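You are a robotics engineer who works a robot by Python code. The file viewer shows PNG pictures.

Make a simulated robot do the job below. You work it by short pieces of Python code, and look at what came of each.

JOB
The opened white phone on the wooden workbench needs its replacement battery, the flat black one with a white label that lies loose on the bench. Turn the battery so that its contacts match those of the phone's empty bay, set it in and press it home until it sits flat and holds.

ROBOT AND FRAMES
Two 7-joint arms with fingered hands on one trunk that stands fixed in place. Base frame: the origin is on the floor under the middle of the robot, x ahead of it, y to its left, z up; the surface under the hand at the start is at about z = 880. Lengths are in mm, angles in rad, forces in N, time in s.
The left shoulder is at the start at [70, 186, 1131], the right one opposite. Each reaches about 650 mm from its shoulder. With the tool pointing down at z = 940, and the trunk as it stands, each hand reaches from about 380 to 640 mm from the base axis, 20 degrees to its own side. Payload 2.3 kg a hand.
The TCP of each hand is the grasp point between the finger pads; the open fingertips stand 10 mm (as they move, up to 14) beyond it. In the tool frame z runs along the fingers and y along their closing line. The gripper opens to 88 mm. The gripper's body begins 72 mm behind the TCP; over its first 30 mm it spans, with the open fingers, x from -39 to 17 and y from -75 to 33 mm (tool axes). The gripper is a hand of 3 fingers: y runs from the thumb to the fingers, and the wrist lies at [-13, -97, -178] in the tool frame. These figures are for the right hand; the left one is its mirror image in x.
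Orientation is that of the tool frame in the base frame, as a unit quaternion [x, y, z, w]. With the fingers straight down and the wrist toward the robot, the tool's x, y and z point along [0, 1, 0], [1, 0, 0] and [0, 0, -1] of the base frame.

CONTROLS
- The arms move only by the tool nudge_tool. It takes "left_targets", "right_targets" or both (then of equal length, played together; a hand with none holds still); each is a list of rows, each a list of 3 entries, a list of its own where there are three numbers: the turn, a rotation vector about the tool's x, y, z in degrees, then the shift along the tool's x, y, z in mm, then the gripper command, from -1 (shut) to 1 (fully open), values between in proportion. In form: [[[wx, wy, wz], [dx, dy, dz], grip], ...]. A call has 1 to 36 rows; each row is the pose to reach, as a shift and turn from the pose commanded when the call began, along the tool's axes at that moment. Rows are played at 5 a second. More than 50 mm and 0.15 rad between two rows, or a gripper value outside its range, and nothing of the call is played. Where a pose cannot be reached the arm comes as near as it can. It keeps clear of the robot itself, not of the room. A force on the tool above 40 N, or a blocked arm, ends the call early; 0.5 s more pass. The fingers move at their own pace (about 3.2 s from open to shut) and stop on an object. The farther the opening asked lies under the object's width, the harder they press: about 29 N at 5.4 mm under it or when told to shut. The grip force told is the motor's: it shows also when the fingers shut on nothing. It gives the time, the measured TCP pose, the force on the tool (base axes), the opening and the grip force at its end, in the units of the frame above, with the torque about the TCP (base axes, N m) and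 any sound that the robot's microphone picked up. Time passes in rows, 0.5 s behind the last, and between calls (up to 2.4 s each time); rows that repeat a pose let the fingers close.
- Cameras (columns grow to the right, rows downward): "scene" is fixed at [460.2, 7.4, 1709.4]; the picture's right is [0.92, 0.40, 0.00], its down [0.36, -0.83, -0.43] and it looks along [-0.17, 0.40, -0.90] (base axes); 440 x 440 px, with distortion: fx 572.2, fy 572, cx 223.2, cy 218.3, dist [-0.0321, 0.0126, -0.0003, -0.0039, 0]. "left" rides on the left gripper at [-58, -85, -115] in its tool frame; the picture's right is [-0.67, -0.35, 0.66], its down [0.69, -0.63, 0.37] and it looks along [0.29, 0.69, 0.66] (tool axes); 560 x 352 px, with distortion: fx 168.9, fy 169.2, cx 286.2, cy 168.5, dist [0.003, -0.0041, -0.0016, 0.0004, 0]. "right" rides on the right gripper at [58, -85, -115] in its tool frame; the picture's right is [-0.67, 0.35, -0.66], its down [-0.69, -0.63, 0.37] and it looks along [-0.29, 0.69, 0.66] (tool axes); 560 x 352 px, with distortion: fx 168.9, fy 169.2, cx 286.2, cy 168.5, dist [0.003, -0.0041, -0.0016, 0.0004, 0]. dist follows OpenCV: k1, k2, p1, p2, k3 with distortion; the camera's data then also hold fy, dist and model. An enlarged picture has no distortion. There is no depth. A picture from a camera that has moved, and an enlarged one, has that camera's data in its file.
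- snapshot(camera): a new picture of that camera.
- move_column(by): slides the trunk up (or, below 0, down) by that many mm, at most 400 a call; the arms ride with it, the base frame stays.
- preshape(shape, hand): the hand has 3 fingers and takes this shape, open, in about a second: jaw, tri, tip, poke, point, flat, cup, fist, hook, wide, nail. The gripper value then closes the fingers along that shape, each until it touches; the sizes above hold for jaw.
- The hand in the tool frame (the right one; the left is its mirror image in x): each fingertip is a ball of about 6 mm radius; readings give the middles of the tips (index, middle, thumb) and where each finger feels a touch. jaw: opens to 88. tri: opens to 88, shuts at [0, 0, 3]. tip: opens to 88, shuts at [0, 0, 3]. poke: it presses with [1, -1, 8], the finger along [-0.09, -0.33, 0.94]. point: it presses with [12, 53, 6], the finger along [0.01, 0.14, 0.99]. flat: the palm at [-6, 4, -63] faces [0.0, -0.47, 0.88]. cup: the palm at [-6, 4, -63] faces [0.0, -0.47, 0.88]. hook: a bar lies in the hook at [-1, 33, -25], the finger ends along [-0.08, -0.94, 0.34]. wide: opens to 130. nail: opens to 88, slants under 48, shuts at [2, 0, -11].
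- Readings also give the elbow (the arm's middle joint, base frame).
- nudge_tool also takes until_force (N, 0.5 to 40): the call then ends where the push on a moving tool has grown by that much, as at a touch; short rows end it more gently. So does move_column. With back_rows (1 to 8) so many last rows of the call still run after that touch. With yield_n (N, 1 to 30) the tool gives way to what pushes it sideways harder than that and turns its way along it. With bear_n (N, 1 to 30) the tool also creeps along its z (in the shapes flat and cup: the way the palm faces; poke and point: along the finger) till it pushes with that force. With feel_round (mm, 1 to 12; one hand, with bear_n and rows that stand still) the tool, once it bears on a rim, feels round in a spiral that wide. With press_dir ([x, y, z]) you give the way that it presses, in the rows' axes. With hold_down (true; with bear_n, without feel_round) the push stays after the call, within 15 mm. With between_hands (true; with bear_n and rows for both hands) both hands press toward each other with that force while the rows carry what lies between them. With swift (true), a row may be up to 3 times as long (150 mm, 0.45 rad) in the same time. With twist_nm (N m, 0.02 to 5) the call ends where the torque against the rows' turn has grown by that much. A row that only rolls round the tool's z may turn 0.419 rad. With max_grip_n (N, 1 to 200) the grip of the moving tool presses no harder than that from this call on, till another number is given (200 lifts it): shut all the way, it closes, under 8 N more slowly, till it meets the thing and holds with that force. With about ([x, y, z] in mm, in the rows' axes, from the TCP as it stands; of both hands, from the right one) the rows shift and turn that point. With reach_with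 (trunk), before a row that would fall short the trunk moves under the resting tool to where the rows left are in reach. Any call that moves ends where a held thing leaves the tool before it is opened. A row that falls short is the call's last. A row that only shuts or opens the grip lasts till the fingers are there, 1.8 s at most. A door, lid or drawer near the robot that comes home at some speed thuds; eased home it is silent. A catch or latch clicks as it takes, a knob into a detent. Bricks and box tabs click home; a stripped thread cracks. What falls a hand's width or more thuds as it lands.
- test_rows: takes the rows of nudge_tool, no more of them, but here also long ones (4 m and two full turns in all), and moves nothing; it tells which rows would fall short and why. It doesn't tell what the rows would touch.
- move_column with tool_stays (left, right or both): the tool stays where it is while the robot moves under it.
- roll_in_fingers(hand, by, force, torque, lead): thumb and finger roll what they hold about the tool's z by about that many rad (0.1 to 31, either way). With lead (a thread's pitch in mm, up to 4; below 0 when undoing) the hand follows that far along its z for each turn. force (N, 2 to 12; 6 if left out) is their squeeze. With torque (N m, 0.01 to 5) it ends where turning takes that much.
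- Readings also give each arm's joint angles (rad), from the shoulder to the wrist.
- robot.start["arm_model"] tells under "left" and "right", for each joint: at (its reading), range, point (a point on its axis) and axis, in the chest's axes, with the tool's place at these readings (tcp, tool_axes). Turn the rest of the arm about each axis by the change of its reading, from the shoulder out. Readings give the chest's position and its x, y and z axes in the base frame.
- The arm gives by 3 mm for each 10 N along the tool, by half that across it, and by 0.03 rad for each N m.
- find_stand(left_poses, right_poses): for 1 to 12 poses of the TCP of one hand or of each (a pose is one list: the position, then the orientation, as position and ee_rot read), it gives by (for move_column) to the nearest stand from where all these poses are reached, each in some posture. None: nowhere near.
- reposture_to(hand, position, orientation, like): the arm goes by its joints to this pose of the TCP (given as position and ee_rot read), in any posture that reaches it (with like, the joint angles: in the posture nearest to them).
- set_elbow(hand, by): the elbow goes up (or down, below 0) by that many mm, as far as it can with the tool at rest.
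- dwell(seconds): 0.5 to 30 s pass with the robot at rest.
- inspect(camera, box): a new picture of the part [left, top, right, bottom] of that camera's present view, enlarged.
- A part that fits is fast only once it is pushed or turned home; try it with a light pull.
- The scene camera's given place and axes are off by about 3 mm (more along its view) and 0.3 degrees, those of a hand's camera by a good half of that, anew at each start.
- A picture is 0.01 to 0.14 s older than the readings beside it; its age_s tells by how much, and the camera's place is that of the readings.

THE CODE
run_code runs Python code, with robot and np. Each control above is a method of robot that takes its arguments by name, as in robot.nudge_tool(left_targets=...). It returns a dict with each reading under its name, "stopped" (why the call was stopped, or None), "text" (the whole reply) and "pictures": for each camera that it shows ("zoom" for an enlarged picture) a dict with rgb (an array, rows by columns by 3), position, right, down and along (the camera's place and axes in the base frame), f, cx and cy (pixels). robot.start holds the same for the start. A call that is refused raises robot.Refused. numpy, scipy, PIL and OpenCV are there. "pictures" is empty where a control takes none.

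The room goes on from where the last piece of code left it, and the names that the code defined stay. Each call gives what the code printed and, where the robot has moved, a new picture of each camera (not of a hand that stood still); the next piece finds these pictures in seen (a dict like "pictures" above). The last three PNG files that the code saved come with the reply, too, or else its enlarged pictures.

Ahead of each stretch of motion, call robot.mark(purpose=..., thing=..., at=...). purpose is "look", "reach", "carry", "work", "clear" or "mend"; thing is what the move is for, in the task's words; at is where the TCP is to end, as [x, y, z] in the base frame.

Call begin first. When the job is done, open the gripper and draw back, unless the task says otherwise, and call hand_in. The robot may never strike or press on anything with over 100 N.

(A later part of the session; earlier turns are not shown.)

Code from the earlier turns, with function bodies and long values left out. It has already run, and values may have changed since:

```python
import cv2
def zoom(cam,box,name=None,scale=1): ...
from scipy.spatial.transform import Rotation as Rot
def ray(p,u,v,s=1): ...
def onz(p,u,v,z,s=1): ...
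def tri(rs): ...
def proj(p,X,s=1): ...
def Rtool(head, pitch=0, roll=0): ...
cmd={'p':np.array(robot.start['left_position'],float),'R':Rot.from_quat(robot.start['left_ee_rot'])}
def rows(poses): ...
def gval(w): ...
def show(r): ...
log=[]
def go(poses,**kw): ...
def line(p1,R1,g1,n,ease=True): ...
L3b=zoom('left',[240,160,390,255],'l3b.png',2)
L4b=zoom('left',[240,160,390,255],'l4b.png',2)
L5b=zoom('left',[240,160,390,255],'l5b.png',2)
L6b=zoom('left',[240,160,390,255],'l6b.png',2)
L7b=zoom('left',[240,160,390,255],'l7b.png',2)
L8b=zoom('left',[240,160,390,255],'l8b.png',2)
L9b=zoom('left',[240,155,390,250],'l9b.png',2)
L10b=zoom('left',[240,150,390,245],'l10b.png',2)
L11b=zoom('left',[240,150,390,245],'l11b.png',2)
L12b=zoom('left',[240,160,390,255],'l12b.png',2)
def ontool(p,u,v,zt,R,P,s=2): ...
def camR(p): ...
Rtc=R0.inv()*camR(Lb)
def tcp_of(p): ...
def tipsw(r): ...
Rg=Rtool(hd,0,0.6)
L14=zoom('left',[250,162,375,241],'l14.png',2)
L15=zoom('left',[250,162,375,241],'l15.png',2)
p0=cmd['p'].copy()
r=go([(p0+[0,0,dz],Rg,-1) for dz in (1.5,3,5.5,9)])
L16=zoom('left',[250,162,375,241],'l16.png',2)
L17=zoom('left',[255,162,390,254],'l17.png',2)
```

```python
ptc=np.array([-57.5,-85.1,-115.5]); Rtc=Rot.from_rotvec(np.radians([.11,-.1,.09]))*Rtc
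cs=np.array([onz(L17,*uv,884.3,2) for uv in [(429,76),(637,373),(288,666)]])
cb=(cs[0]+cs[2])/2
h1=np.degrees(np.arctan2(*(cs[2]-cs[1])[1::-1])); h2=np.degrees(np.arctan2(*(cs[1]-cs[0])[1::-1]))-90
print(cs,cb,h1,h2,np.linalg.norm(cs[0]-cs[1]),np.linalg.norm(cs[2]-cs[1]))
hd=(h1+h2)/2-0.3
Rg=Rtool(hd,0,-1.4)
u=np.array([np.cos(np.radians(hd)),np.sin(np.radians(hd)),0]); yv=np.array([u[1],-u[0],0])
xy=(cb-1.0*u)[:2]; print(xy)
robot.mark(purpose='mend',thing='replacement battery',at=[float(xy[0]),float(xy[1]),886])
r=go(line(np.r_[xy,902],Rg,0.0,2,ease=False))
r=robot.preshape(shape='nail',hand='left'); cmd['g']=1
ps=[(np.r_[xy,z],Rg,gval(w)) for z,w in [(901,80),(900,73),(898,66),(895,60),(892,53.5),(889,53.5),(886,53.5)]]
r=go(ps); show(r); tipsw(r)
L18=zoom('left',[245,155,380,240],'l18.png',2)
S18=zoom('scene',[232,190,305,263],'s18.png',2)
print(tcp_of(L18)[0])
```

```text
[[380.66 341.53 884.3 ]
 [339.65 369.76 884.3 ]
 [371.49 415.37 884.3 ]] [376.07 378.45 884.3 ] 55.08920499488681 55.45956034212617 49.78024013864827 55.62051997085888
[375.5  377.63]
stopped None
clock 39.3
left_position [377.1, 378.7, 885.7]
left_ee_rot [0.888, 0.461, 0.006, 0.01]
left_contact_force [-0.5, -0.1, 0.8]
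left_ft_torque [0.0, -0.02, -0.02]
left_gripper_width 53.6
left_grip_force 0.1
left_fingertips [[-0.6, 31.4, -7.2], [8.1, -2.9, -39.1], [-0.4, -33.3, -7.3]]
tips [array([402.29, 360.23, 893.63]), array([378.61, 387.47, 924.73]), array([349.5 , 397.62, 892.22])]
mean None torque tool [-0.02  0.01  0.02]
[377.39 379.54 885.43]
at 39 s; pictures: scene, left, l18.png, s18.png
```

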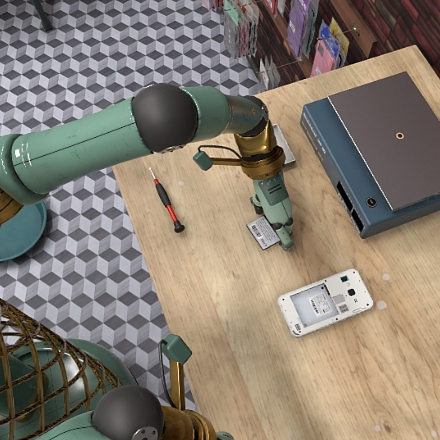

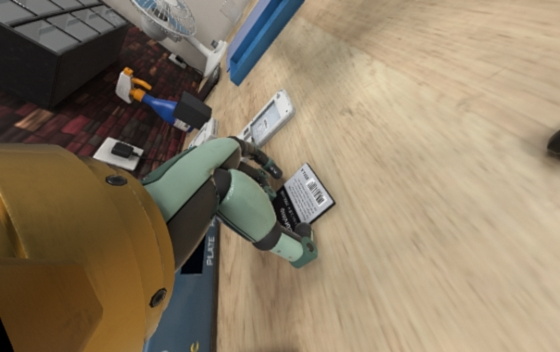

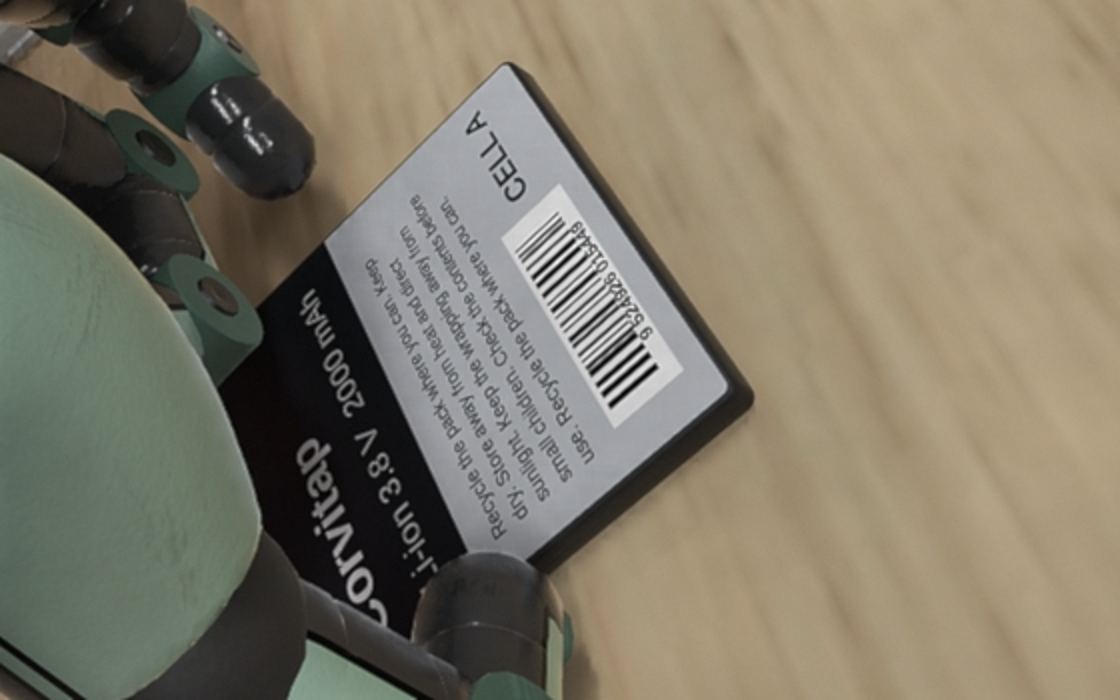

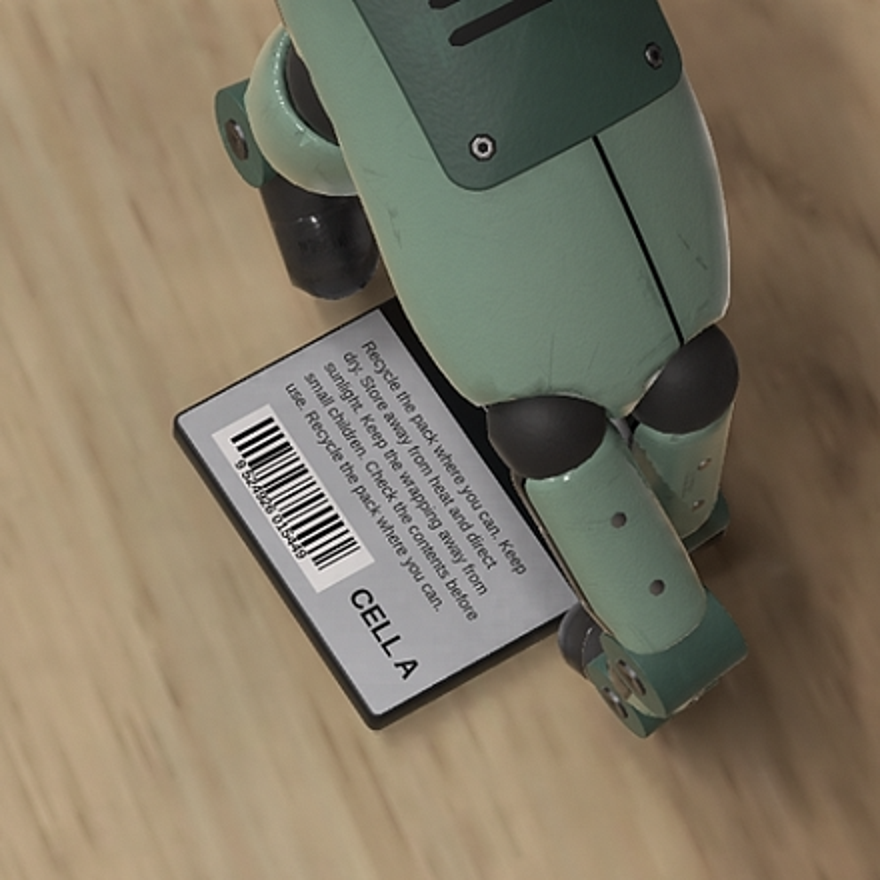

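```python
Rg=Rtool(hd,0,-0.8)
p1=np.r_[xy-1.5*u[:2],879.0]
robot.mark(purpose='mend',thing='replacement battery',at=[376,377.5,878])
r=go(line(p1,Rg,gval(53.5),2,ease=False)+[(p1,Rg,gval(53.5))]*4,bear_n=8); show(r); tipsw(r)
L19=zoom('left',[245,155,380,240],'l19.png',2)
S19=zoom('scene',[232,190,305,263],'s19.png',2)
print(tcp_of(L19)[0])
```

```text
stopped None
clock 40.7
left_position [375.8, 377.5, 879.9]
left_ee_rot [0.887, 0.461, 0.004, 0.003]
left_contact_force [-0.5, 2.1, 10.6]
left_ft_torque [0.16, 0.2, -0.1]
left_gripper_width 53.6
left_grip_force 0.0
left_fingertips [[-0.6, 31.4, -7.2], [8.1, -2.9, -39.1], [-0.5, -33.5, -8.7]]
tips [array([401.08, 358.98, 887.38]), array([377.7 , 385.86, 919.01]), array([348.01, 396.36, 888.3 ])]
touch [[-3.9, 31.2, -0.1], None, [4.3, -31.3, -0.8]] [array([399.09, 356.38, 880.26]), None, array([352.65, 399.01, 880.44])]
mean [-0.52, 2.03, 10.88] torque tool [0.26 0.02 0.1 ]
[375.39 378.24 878.78]
at 41 s; pictures: scene, left, l19.png, s19.png
```

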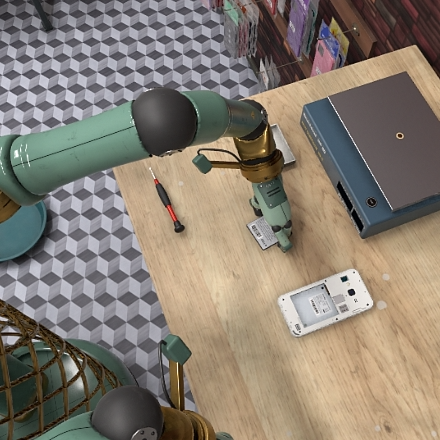

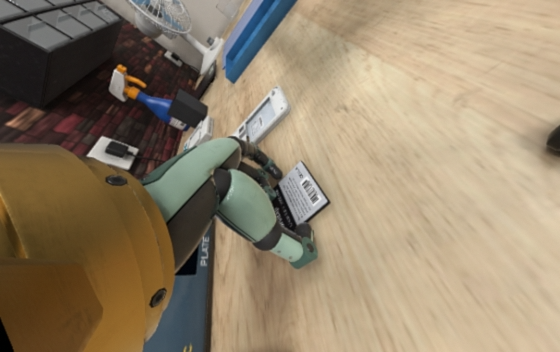

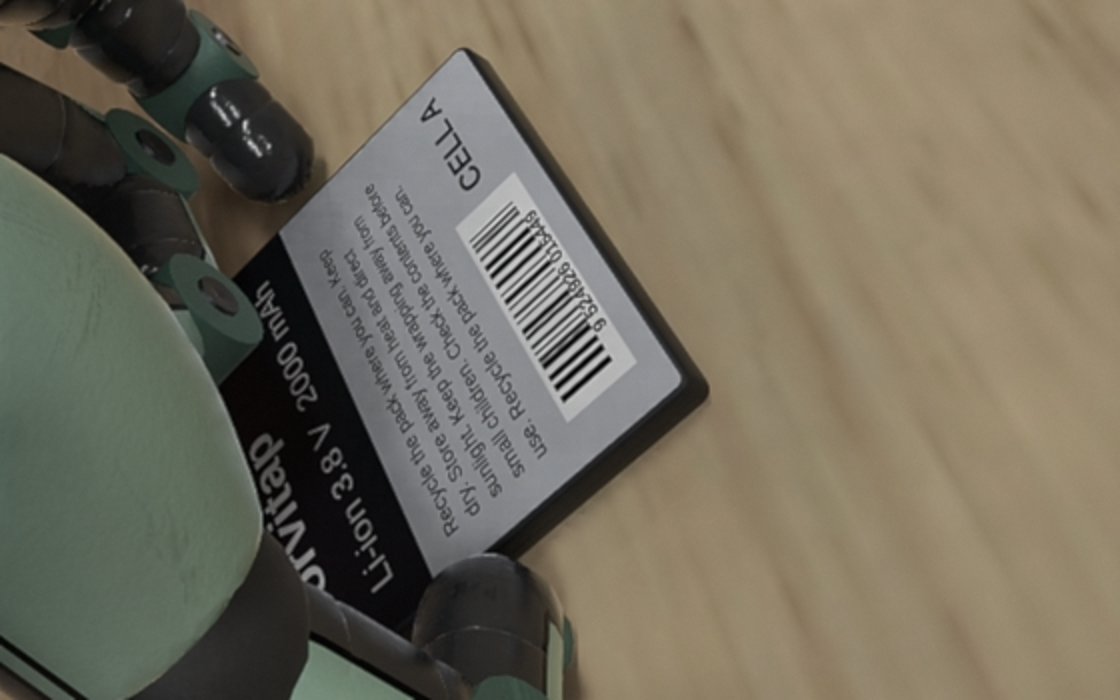

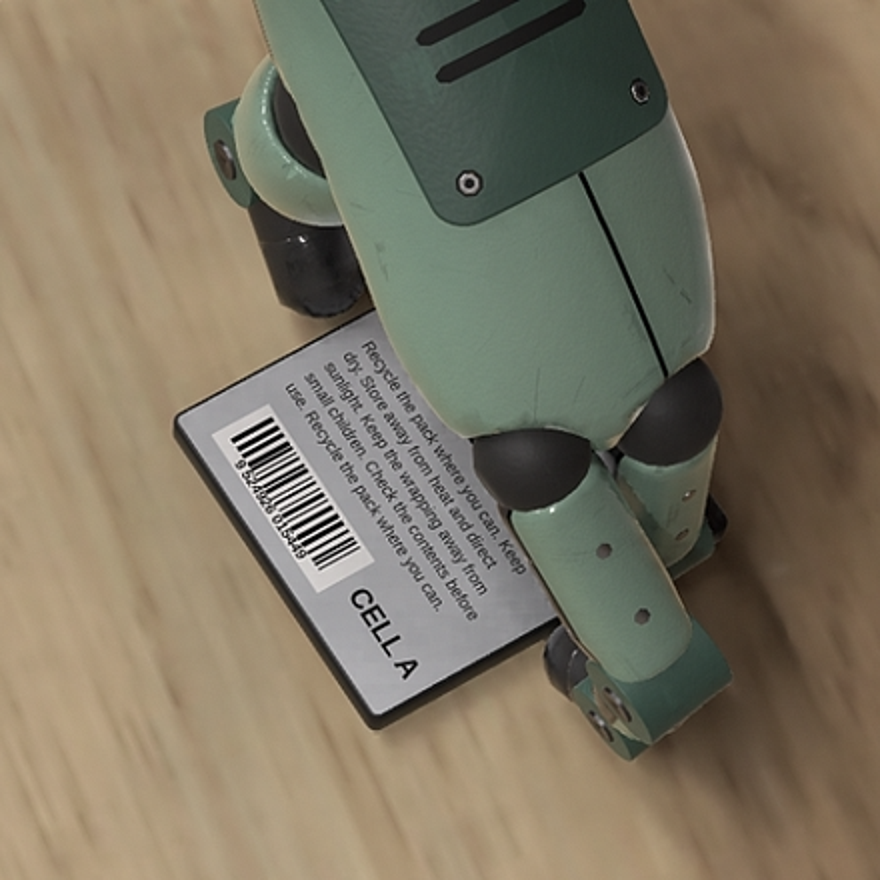

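```python
robot.mark(purpose='mend',thing='replacement battery',at=[375.8,377.5,875.5])
p0=cmd['p'].copy(); Rg=Rtool(hd,0,-0.4)
r=go([(p0-[0,0,dz],Rg,-1) for dz in (1.5,2.8,3.5,3.5,3.5)],max_grip_n=3); show(r); tipsw(r)
L20=zoom('left',[245,155,380,240],'l20.png',2)
S20=zoom('scene',[232,190,305,263],'s20.png',2)
T20=zoom('left',[262,163,306,191],'t20.png',2)
print(tcp_of(L20)[0])
```

```text
stopped None
clock 41.9
left_position [375.2, 377.7, 876.7]
left_ee_rot [0.887, 0.461, 0.005, 0.0]
left_contact_force [-3.1, 1.9, 11.8]
left_ft_torque [0.22, 0.21, 0.03]
left_gripper_width 47.7
left_grip_force 3.0
left_fingertips [[0.4, 29.0, -11.3], [8.4, -3.8, -43.8], [-0.4, -30.7, -11.5]]
tips [array([399.06, 361.31, 888.14]), array([376.53, 386.56, 920.55]), array([349.74, 394.96, 888.05])]
touch [[-0.5, 25.0, -8.2], None, [2.9, -26.0, -4.5]] [array([395.3 , 362.89, 885.01]), None, array([355.55, 394.99, 881.11])]
mean [-2.48, 2.1, 11.91] torque tool [ 0.3   0.06 -0.03]
[373.85 378.52 876.58]
at 42 s; pictures: scene, left, l20.png, s20.png, t20.png
```

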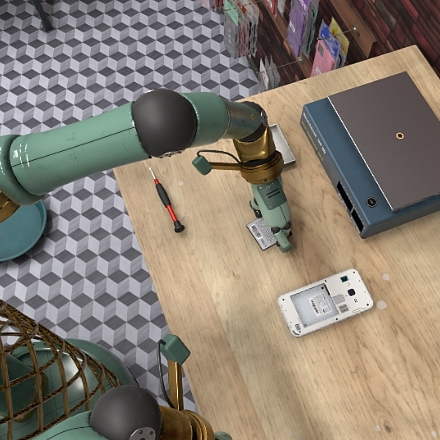

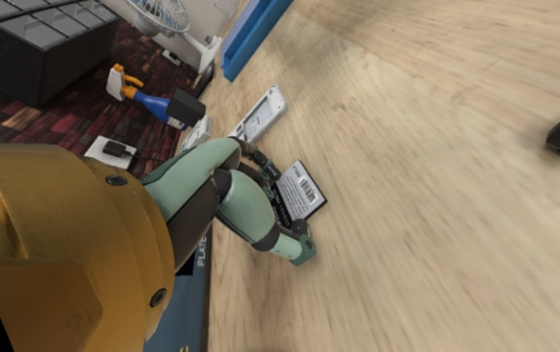

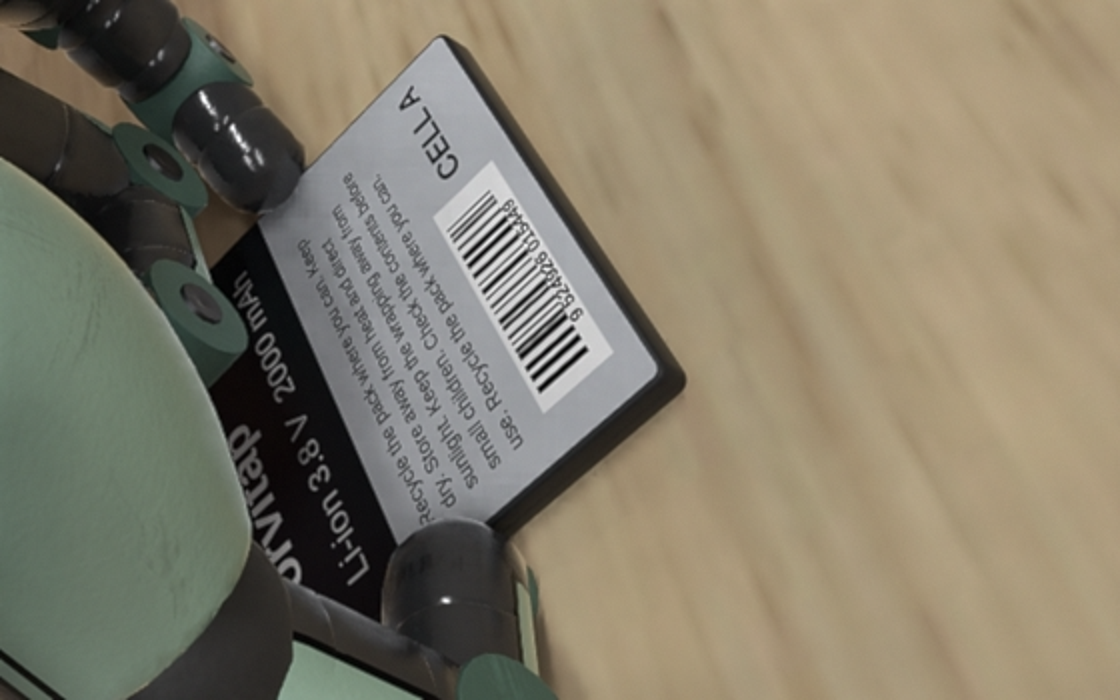

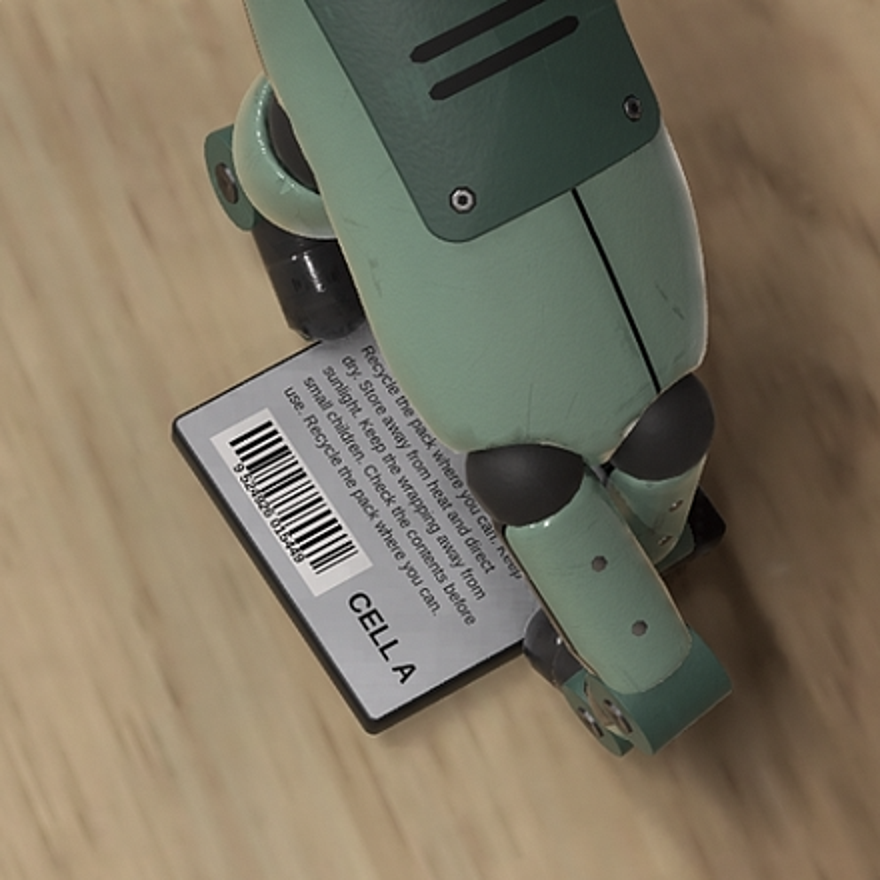

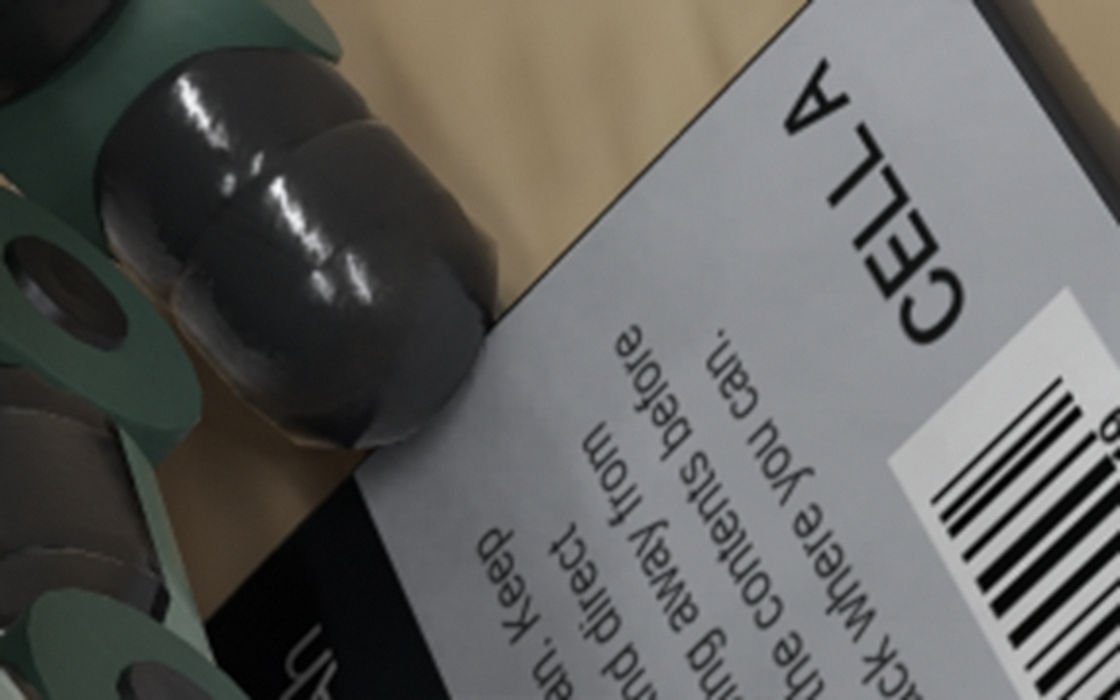

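```python
robot.mark(purpose='mend',thing='replacement battery',at=[375,377.7,876])
p0=cmd['p'].copy(); Rg=Rtool(hd,0,0.9)
r=go([(p0-[0,0,0.2],Rg,-1)]*3); show(r); tipsw(r)
L21=zoom('left',[245,155,380,240],'l21.png',2)
S21=zoom('scene',[232,190,305,263],'s21.png',2)
T21=zoom('left',[262,163,306,191],'t21.png',2)
print(tcp_of(L21)[0])
```

```text
stopped None
clock 42.7
left_position [375.7, 377.4, 876.3]
left_ee_rot [0.887, 0.461, -0.003, -0.006]
left_contact_force [-0.9, 2.1, 8.9]
left_ft_torque [0.02, 0.02, 0.01]
left_gripper_width 47.2
left_grip_force 2.8
left_fingertips [[0.4, 29.0, -11.3], [8.4, -3.8, -43.8], [-0.4, -30.7, -11.5]]
tips [array([399.78, 360.97, 887.21]), array([377.89, 386.11, 920.15]), array([350.47, 394.62, 888.21])]
touch [[-1.3, 25.7, -6.6], None, [1.4, -25.8, -6.4]] [array([396.06, 361.52, 882.55]), None, array([355.46, 393.32, 883.05])]
mean [-1.8, 1.31, 10.06] torque tool [ 0.03  0.   -0.01]
[374.72 378.34 876.38]
at 43 s; pictures: scene, l21.png, s21.png, t21.png
```

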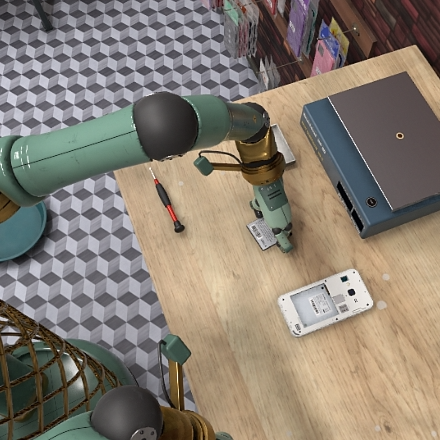

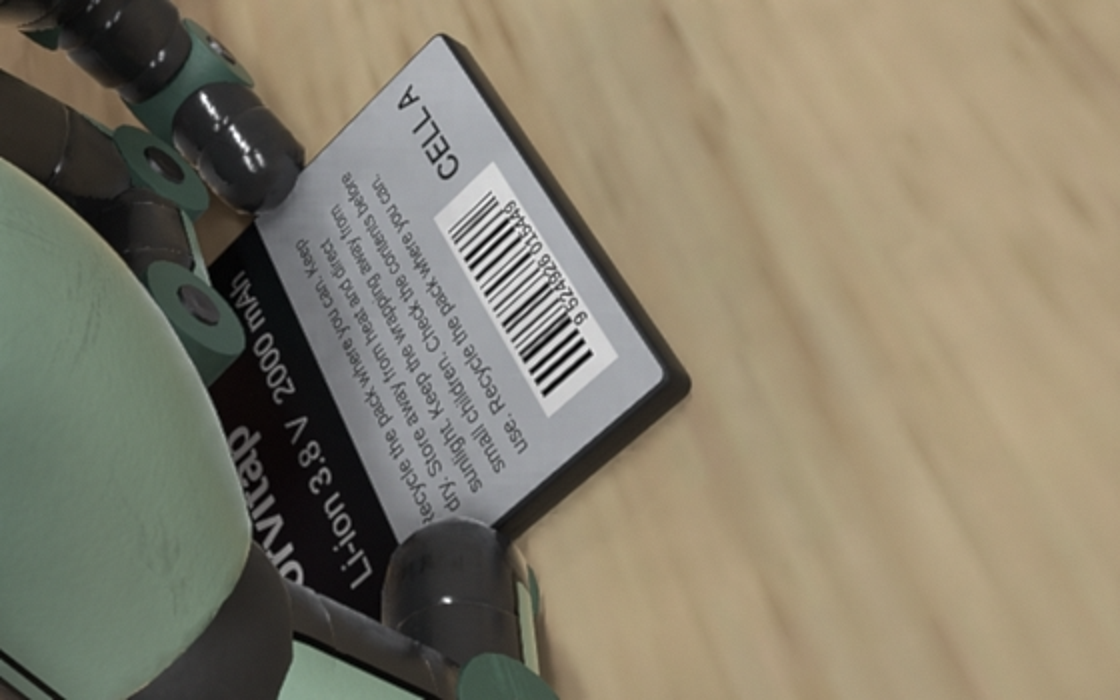

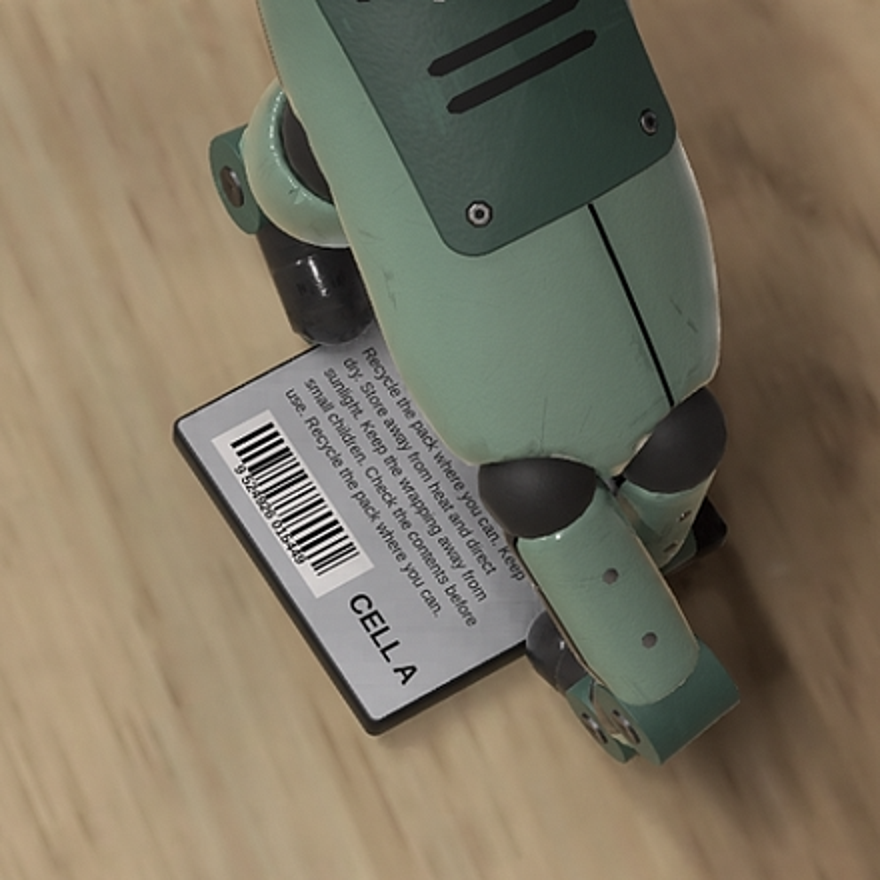

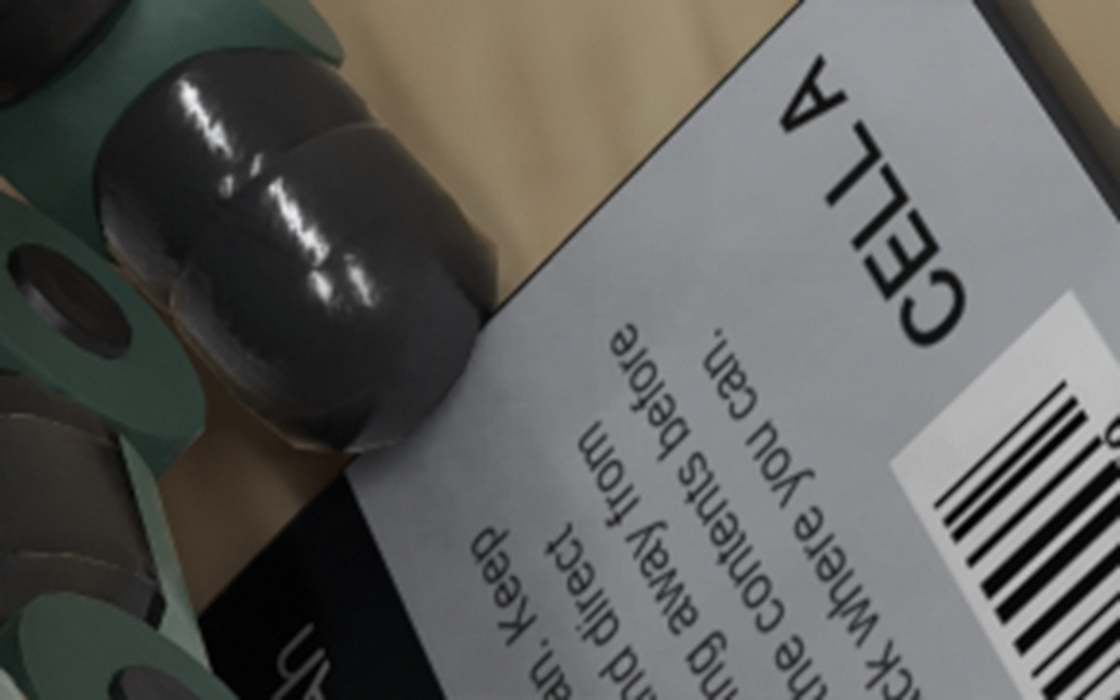

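```python
robot.mark(purpose='mend',thing='replacement battery',at=[375.5,377.5,876])
p0=cmd['p'].copy()
r=go([(p0,Rg,-1)]*3,max_grip_n=12); show(r); tipsw(r)
L22=zoom('left',[245,155,380,240],'l22.png',2)
S22=zoom('scene',[232,190,305,263],'s22.png',2)
T22=zoom('left',[262,163,306,191],'t22.png',2)
print(tcp_of(L22)[0])
```

```text
stopped None
clock 43.4
left_position [375.7, 377.4, 876.3]
left_ee_rot [0.887, 0.461, -0.004, -0.007]
left_contact_force [-2.2, 2.2, 10.5]
left_ft_torque [0.02, 0.03, -0.04]
left_gripper_width 47.2
left_grip_force 5.3
left_fingertips [[0.7, 27.9, -11.8], [8.4, -3.8, -43.8], [-0.4, -30.7, -11.5]]
tips [array([399.09, 361.84, 887.65]), array([378.01, 386.08, 920.15]), array([350.5 , 394.61, 888.29])]
touch [[-0.6, 24.6, -7.8], None, [2.2, -25.6, -6.3]] [array([395.59, 362.71, 883.7 ]), None, array([356.1 , 393.85, 883.01])]
mean [-1.19, 2.05, 9.85] torque tool [ 0.04 -0.    0.04]
[374.68 378.25 876.25]
at 43 s; pictures: scene, l22.png, s22.png, t22.png
```

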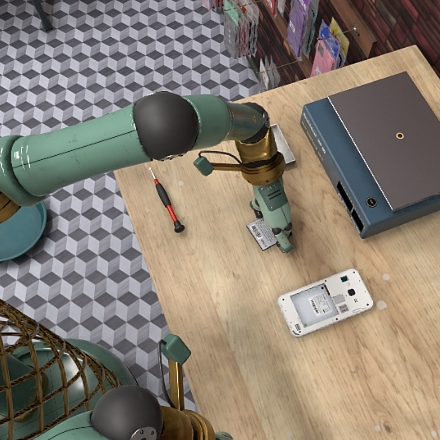

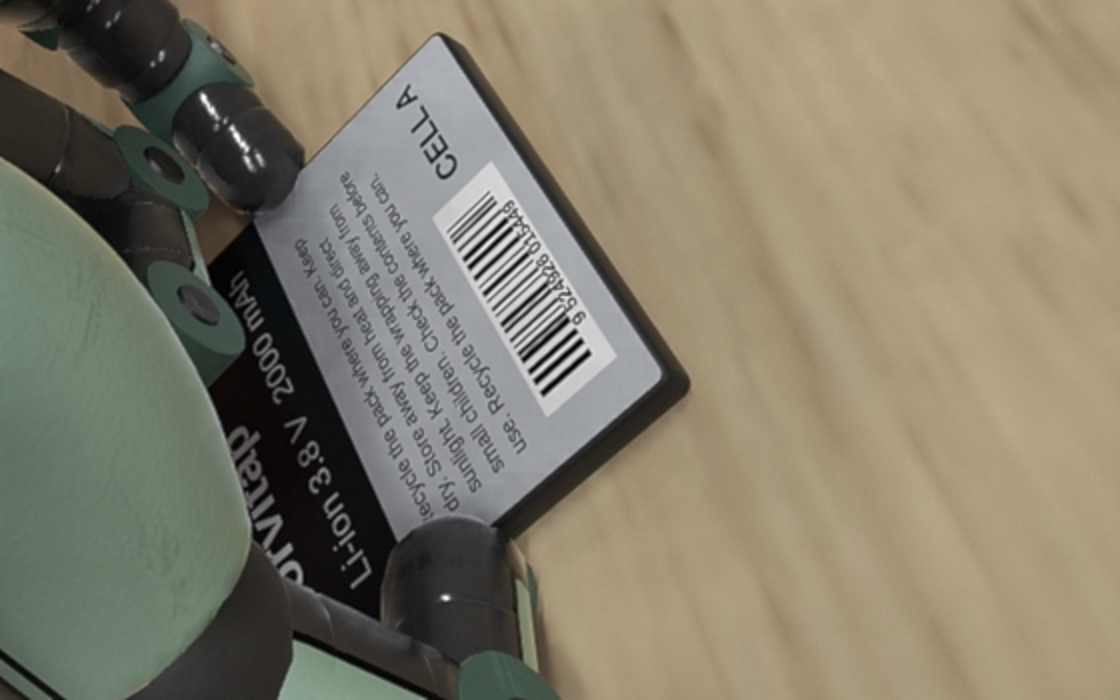

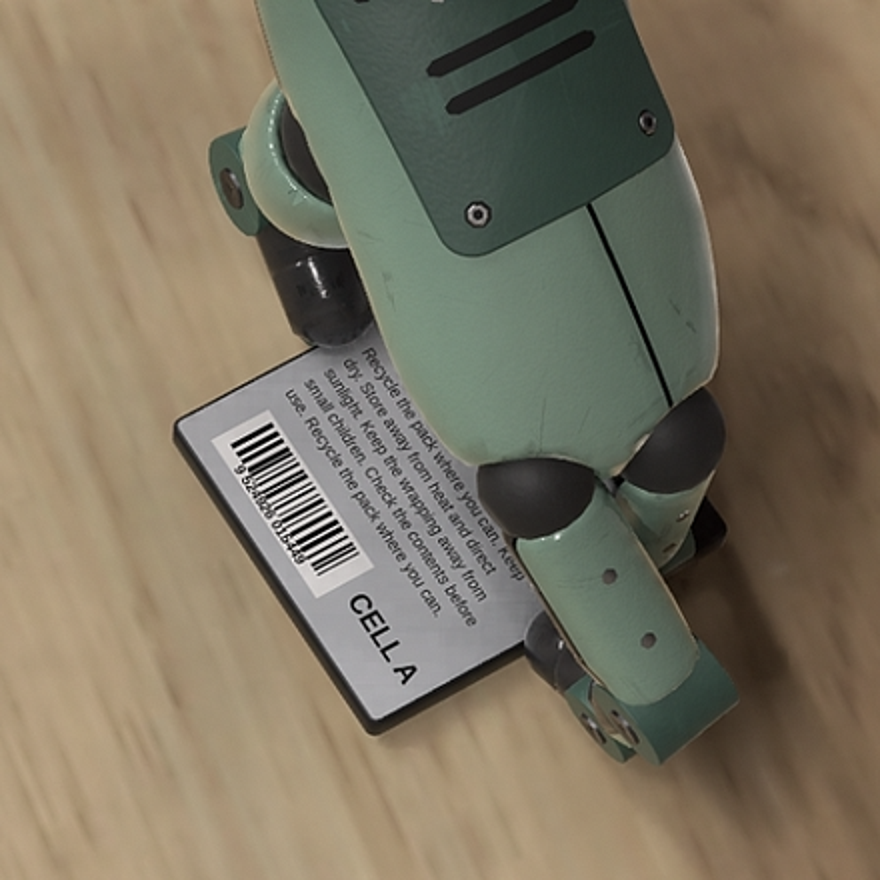

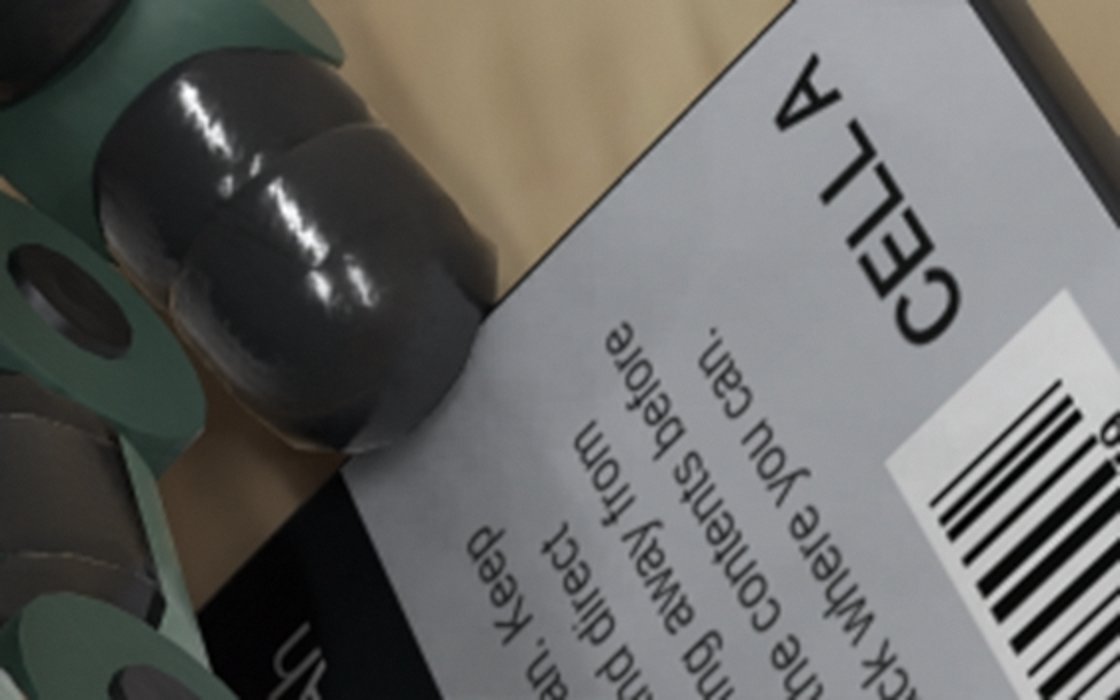

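```python
robot.mark(purpose='carry',thing='replacement battery',at=[375.5,377.5,879])
def shift(Ta,Tb,box):
    a=cv2.cvtColor(Ta['rgb'],cv2.COLOR_RGB2GRAY); b=cv2.cvtColor(Tb['rgb'],cv2.COLOR_RGB2GRAY)
    x0,y0,x1,y1=box; m=cv2.matchTemplate(b,a[y0:y1,x0:x1],cv2.TM_CCOEFF_NORMED); _,v,_,l=cv2.minMaxLoc(m); return l[0]-x0,l[1]-y0,round(v,2)
Ls=[]
for dz in (3.0,1.2,1.2):
    p0=cmd['p'].copy()
    r=go([(p0+[0,0,dz/2],Rg,-1),(p0+[0,0,dz],Rg,-1)])
    L=zoom('left',[245,155,380,240],'l23.png',2); Ls.append(L)
    print(r['stopped'],r['left_position'],r['left_contact_force'],r['left_gripper_width'],r['left_grip_force'],r['left_fingertips'],r.get('left_touch'))
    print('  ',tcp_of(L)[0],shift(L22,L,(192,35,237,95)),shift(L22,L,(255,165,312,212)))
    if r['stopped'] or r['left_gripper_width']<44: break
T23=zoom('left',[262,163,306,191],'t23.png',2)
```

```text
None [375.2, 377.6, 875.2] [-0.5, 1.0, 3.2] 47.2 5.3 [[0.7, 27.9, -11.8], [8.4, -3.8, -43.8], [-0.4, -30.7, -11.5]] [[0.5, 25.2, -8.7], None, [-0.7, -25.5, -8.0]]
   [375.03 378.24 876.62] (2, -1, 0.9) (2, -1, 0.96)
None [376.0, 376.8, 877.6] [-0.5, 1.0, 3.0] 43.6 5.3 [[0.7, 27.9, -11.8], [8.4, -3.8, -43.8], [0.1, -28.6, -11.0]] [[-0.8, 25.0, -7.9], None, [0.7, -25.8, -6.4]]
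   [375.07 376.69 876.88] (3, 1, 0.92) (5, 0, 0.95)
at 45 s; pictures: scene, left, l23.png, t23.png
```

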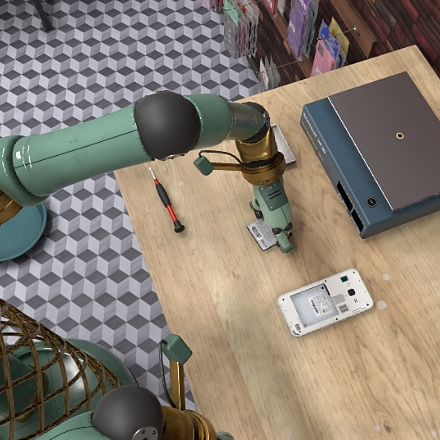

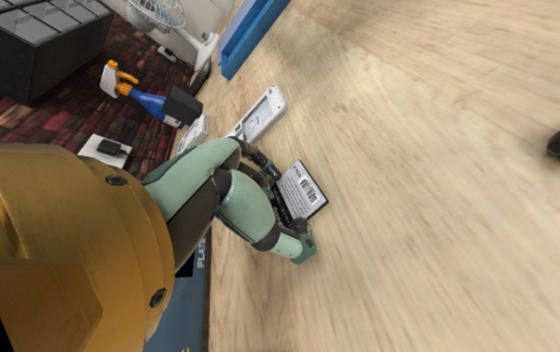

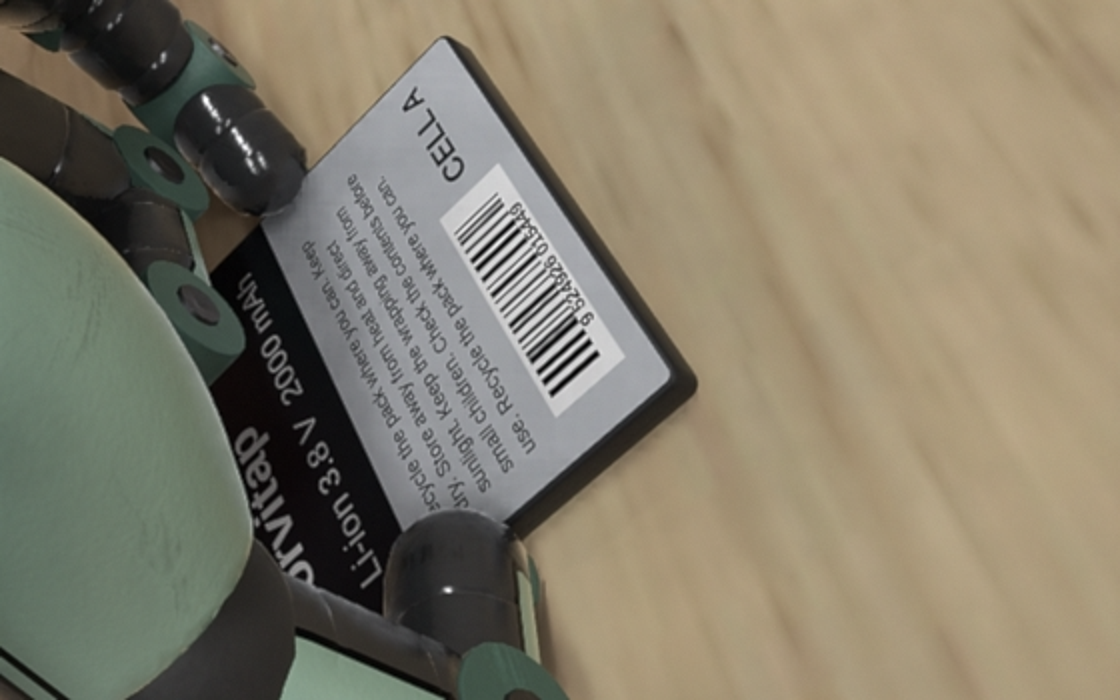

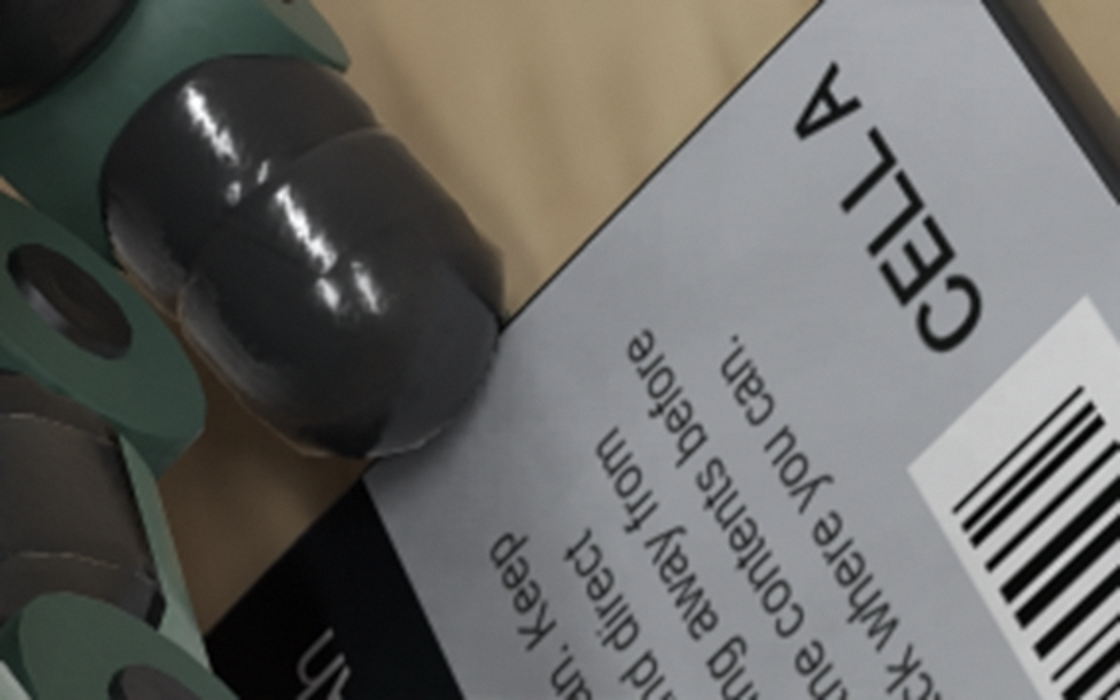

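```python
for dz in (0.8,0.8,0.8):
    p0=cmd['p'].copy()
    r=go([(p0+[0,0,dz],Rg,-1)]*2)
    L=zoom('left',[245,155,380,240],'l23.png',2); Ls.append(L)
    print(r['stopped'],r['left_position'],r.get('left_mean force'),r['left_gripper_width'],r['left_grip_force'],r['left_fingertips'],r.get('left_touch'))
    s2=shift(L22,L,(255,165,312,212))
    print('  ',tcp_of(L)[0],shift(L22,L,(192,35,237,95)),s2)
    if r['stopped'] or s2[0]>9: break
T23=zoom('left',[262,163,306,191],'t23.png',2)
S23=zoom('scene',[250,208,282,240],'s23.png',2)
```

```text
None [376.5, 377.9, 877.4] None 43.8 5.3 [[0.1, 28.2, -10.1], [8.4, -3.8, -43.8], [0.1, -28.6, -11.0]] [[1.6, 25.6, -6.6], None, [2.4, -24.8, -3.9]]
   [375.44 377.52 878.24] (5, 0, 0.92) (4, -2, 0.96)
None [376.5, 377.7, 877.8] None 44.1 12.3 [[0.1, 28.2, -10.1], [8.4, -2.6, -46.1], [-1.3, -28.3, -10.7]] [[3.0, 26.6, -5.0], None, [1.7, -23.9, -4.3]]
   [375.44 377.26 878.66] (4, -2, 0.9) (4, -7, 0.93)
None [374.0, 376.9, 876.9] None 45.7 12.1 [[-0.1, 28.8, -9.7], [7.8, -1.9, -47.7], [-1.2, -26.8, -10.9]] [[2.0, 26.9, -5.4], None, [0.7, -23.2, -4.3]]
   [373.99 377.07 877.3 ] (6, -5, 0.82) (6, -11, 0.9)
at 47 s; pictures: scene, l23.png, t23.png, s23.png
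```

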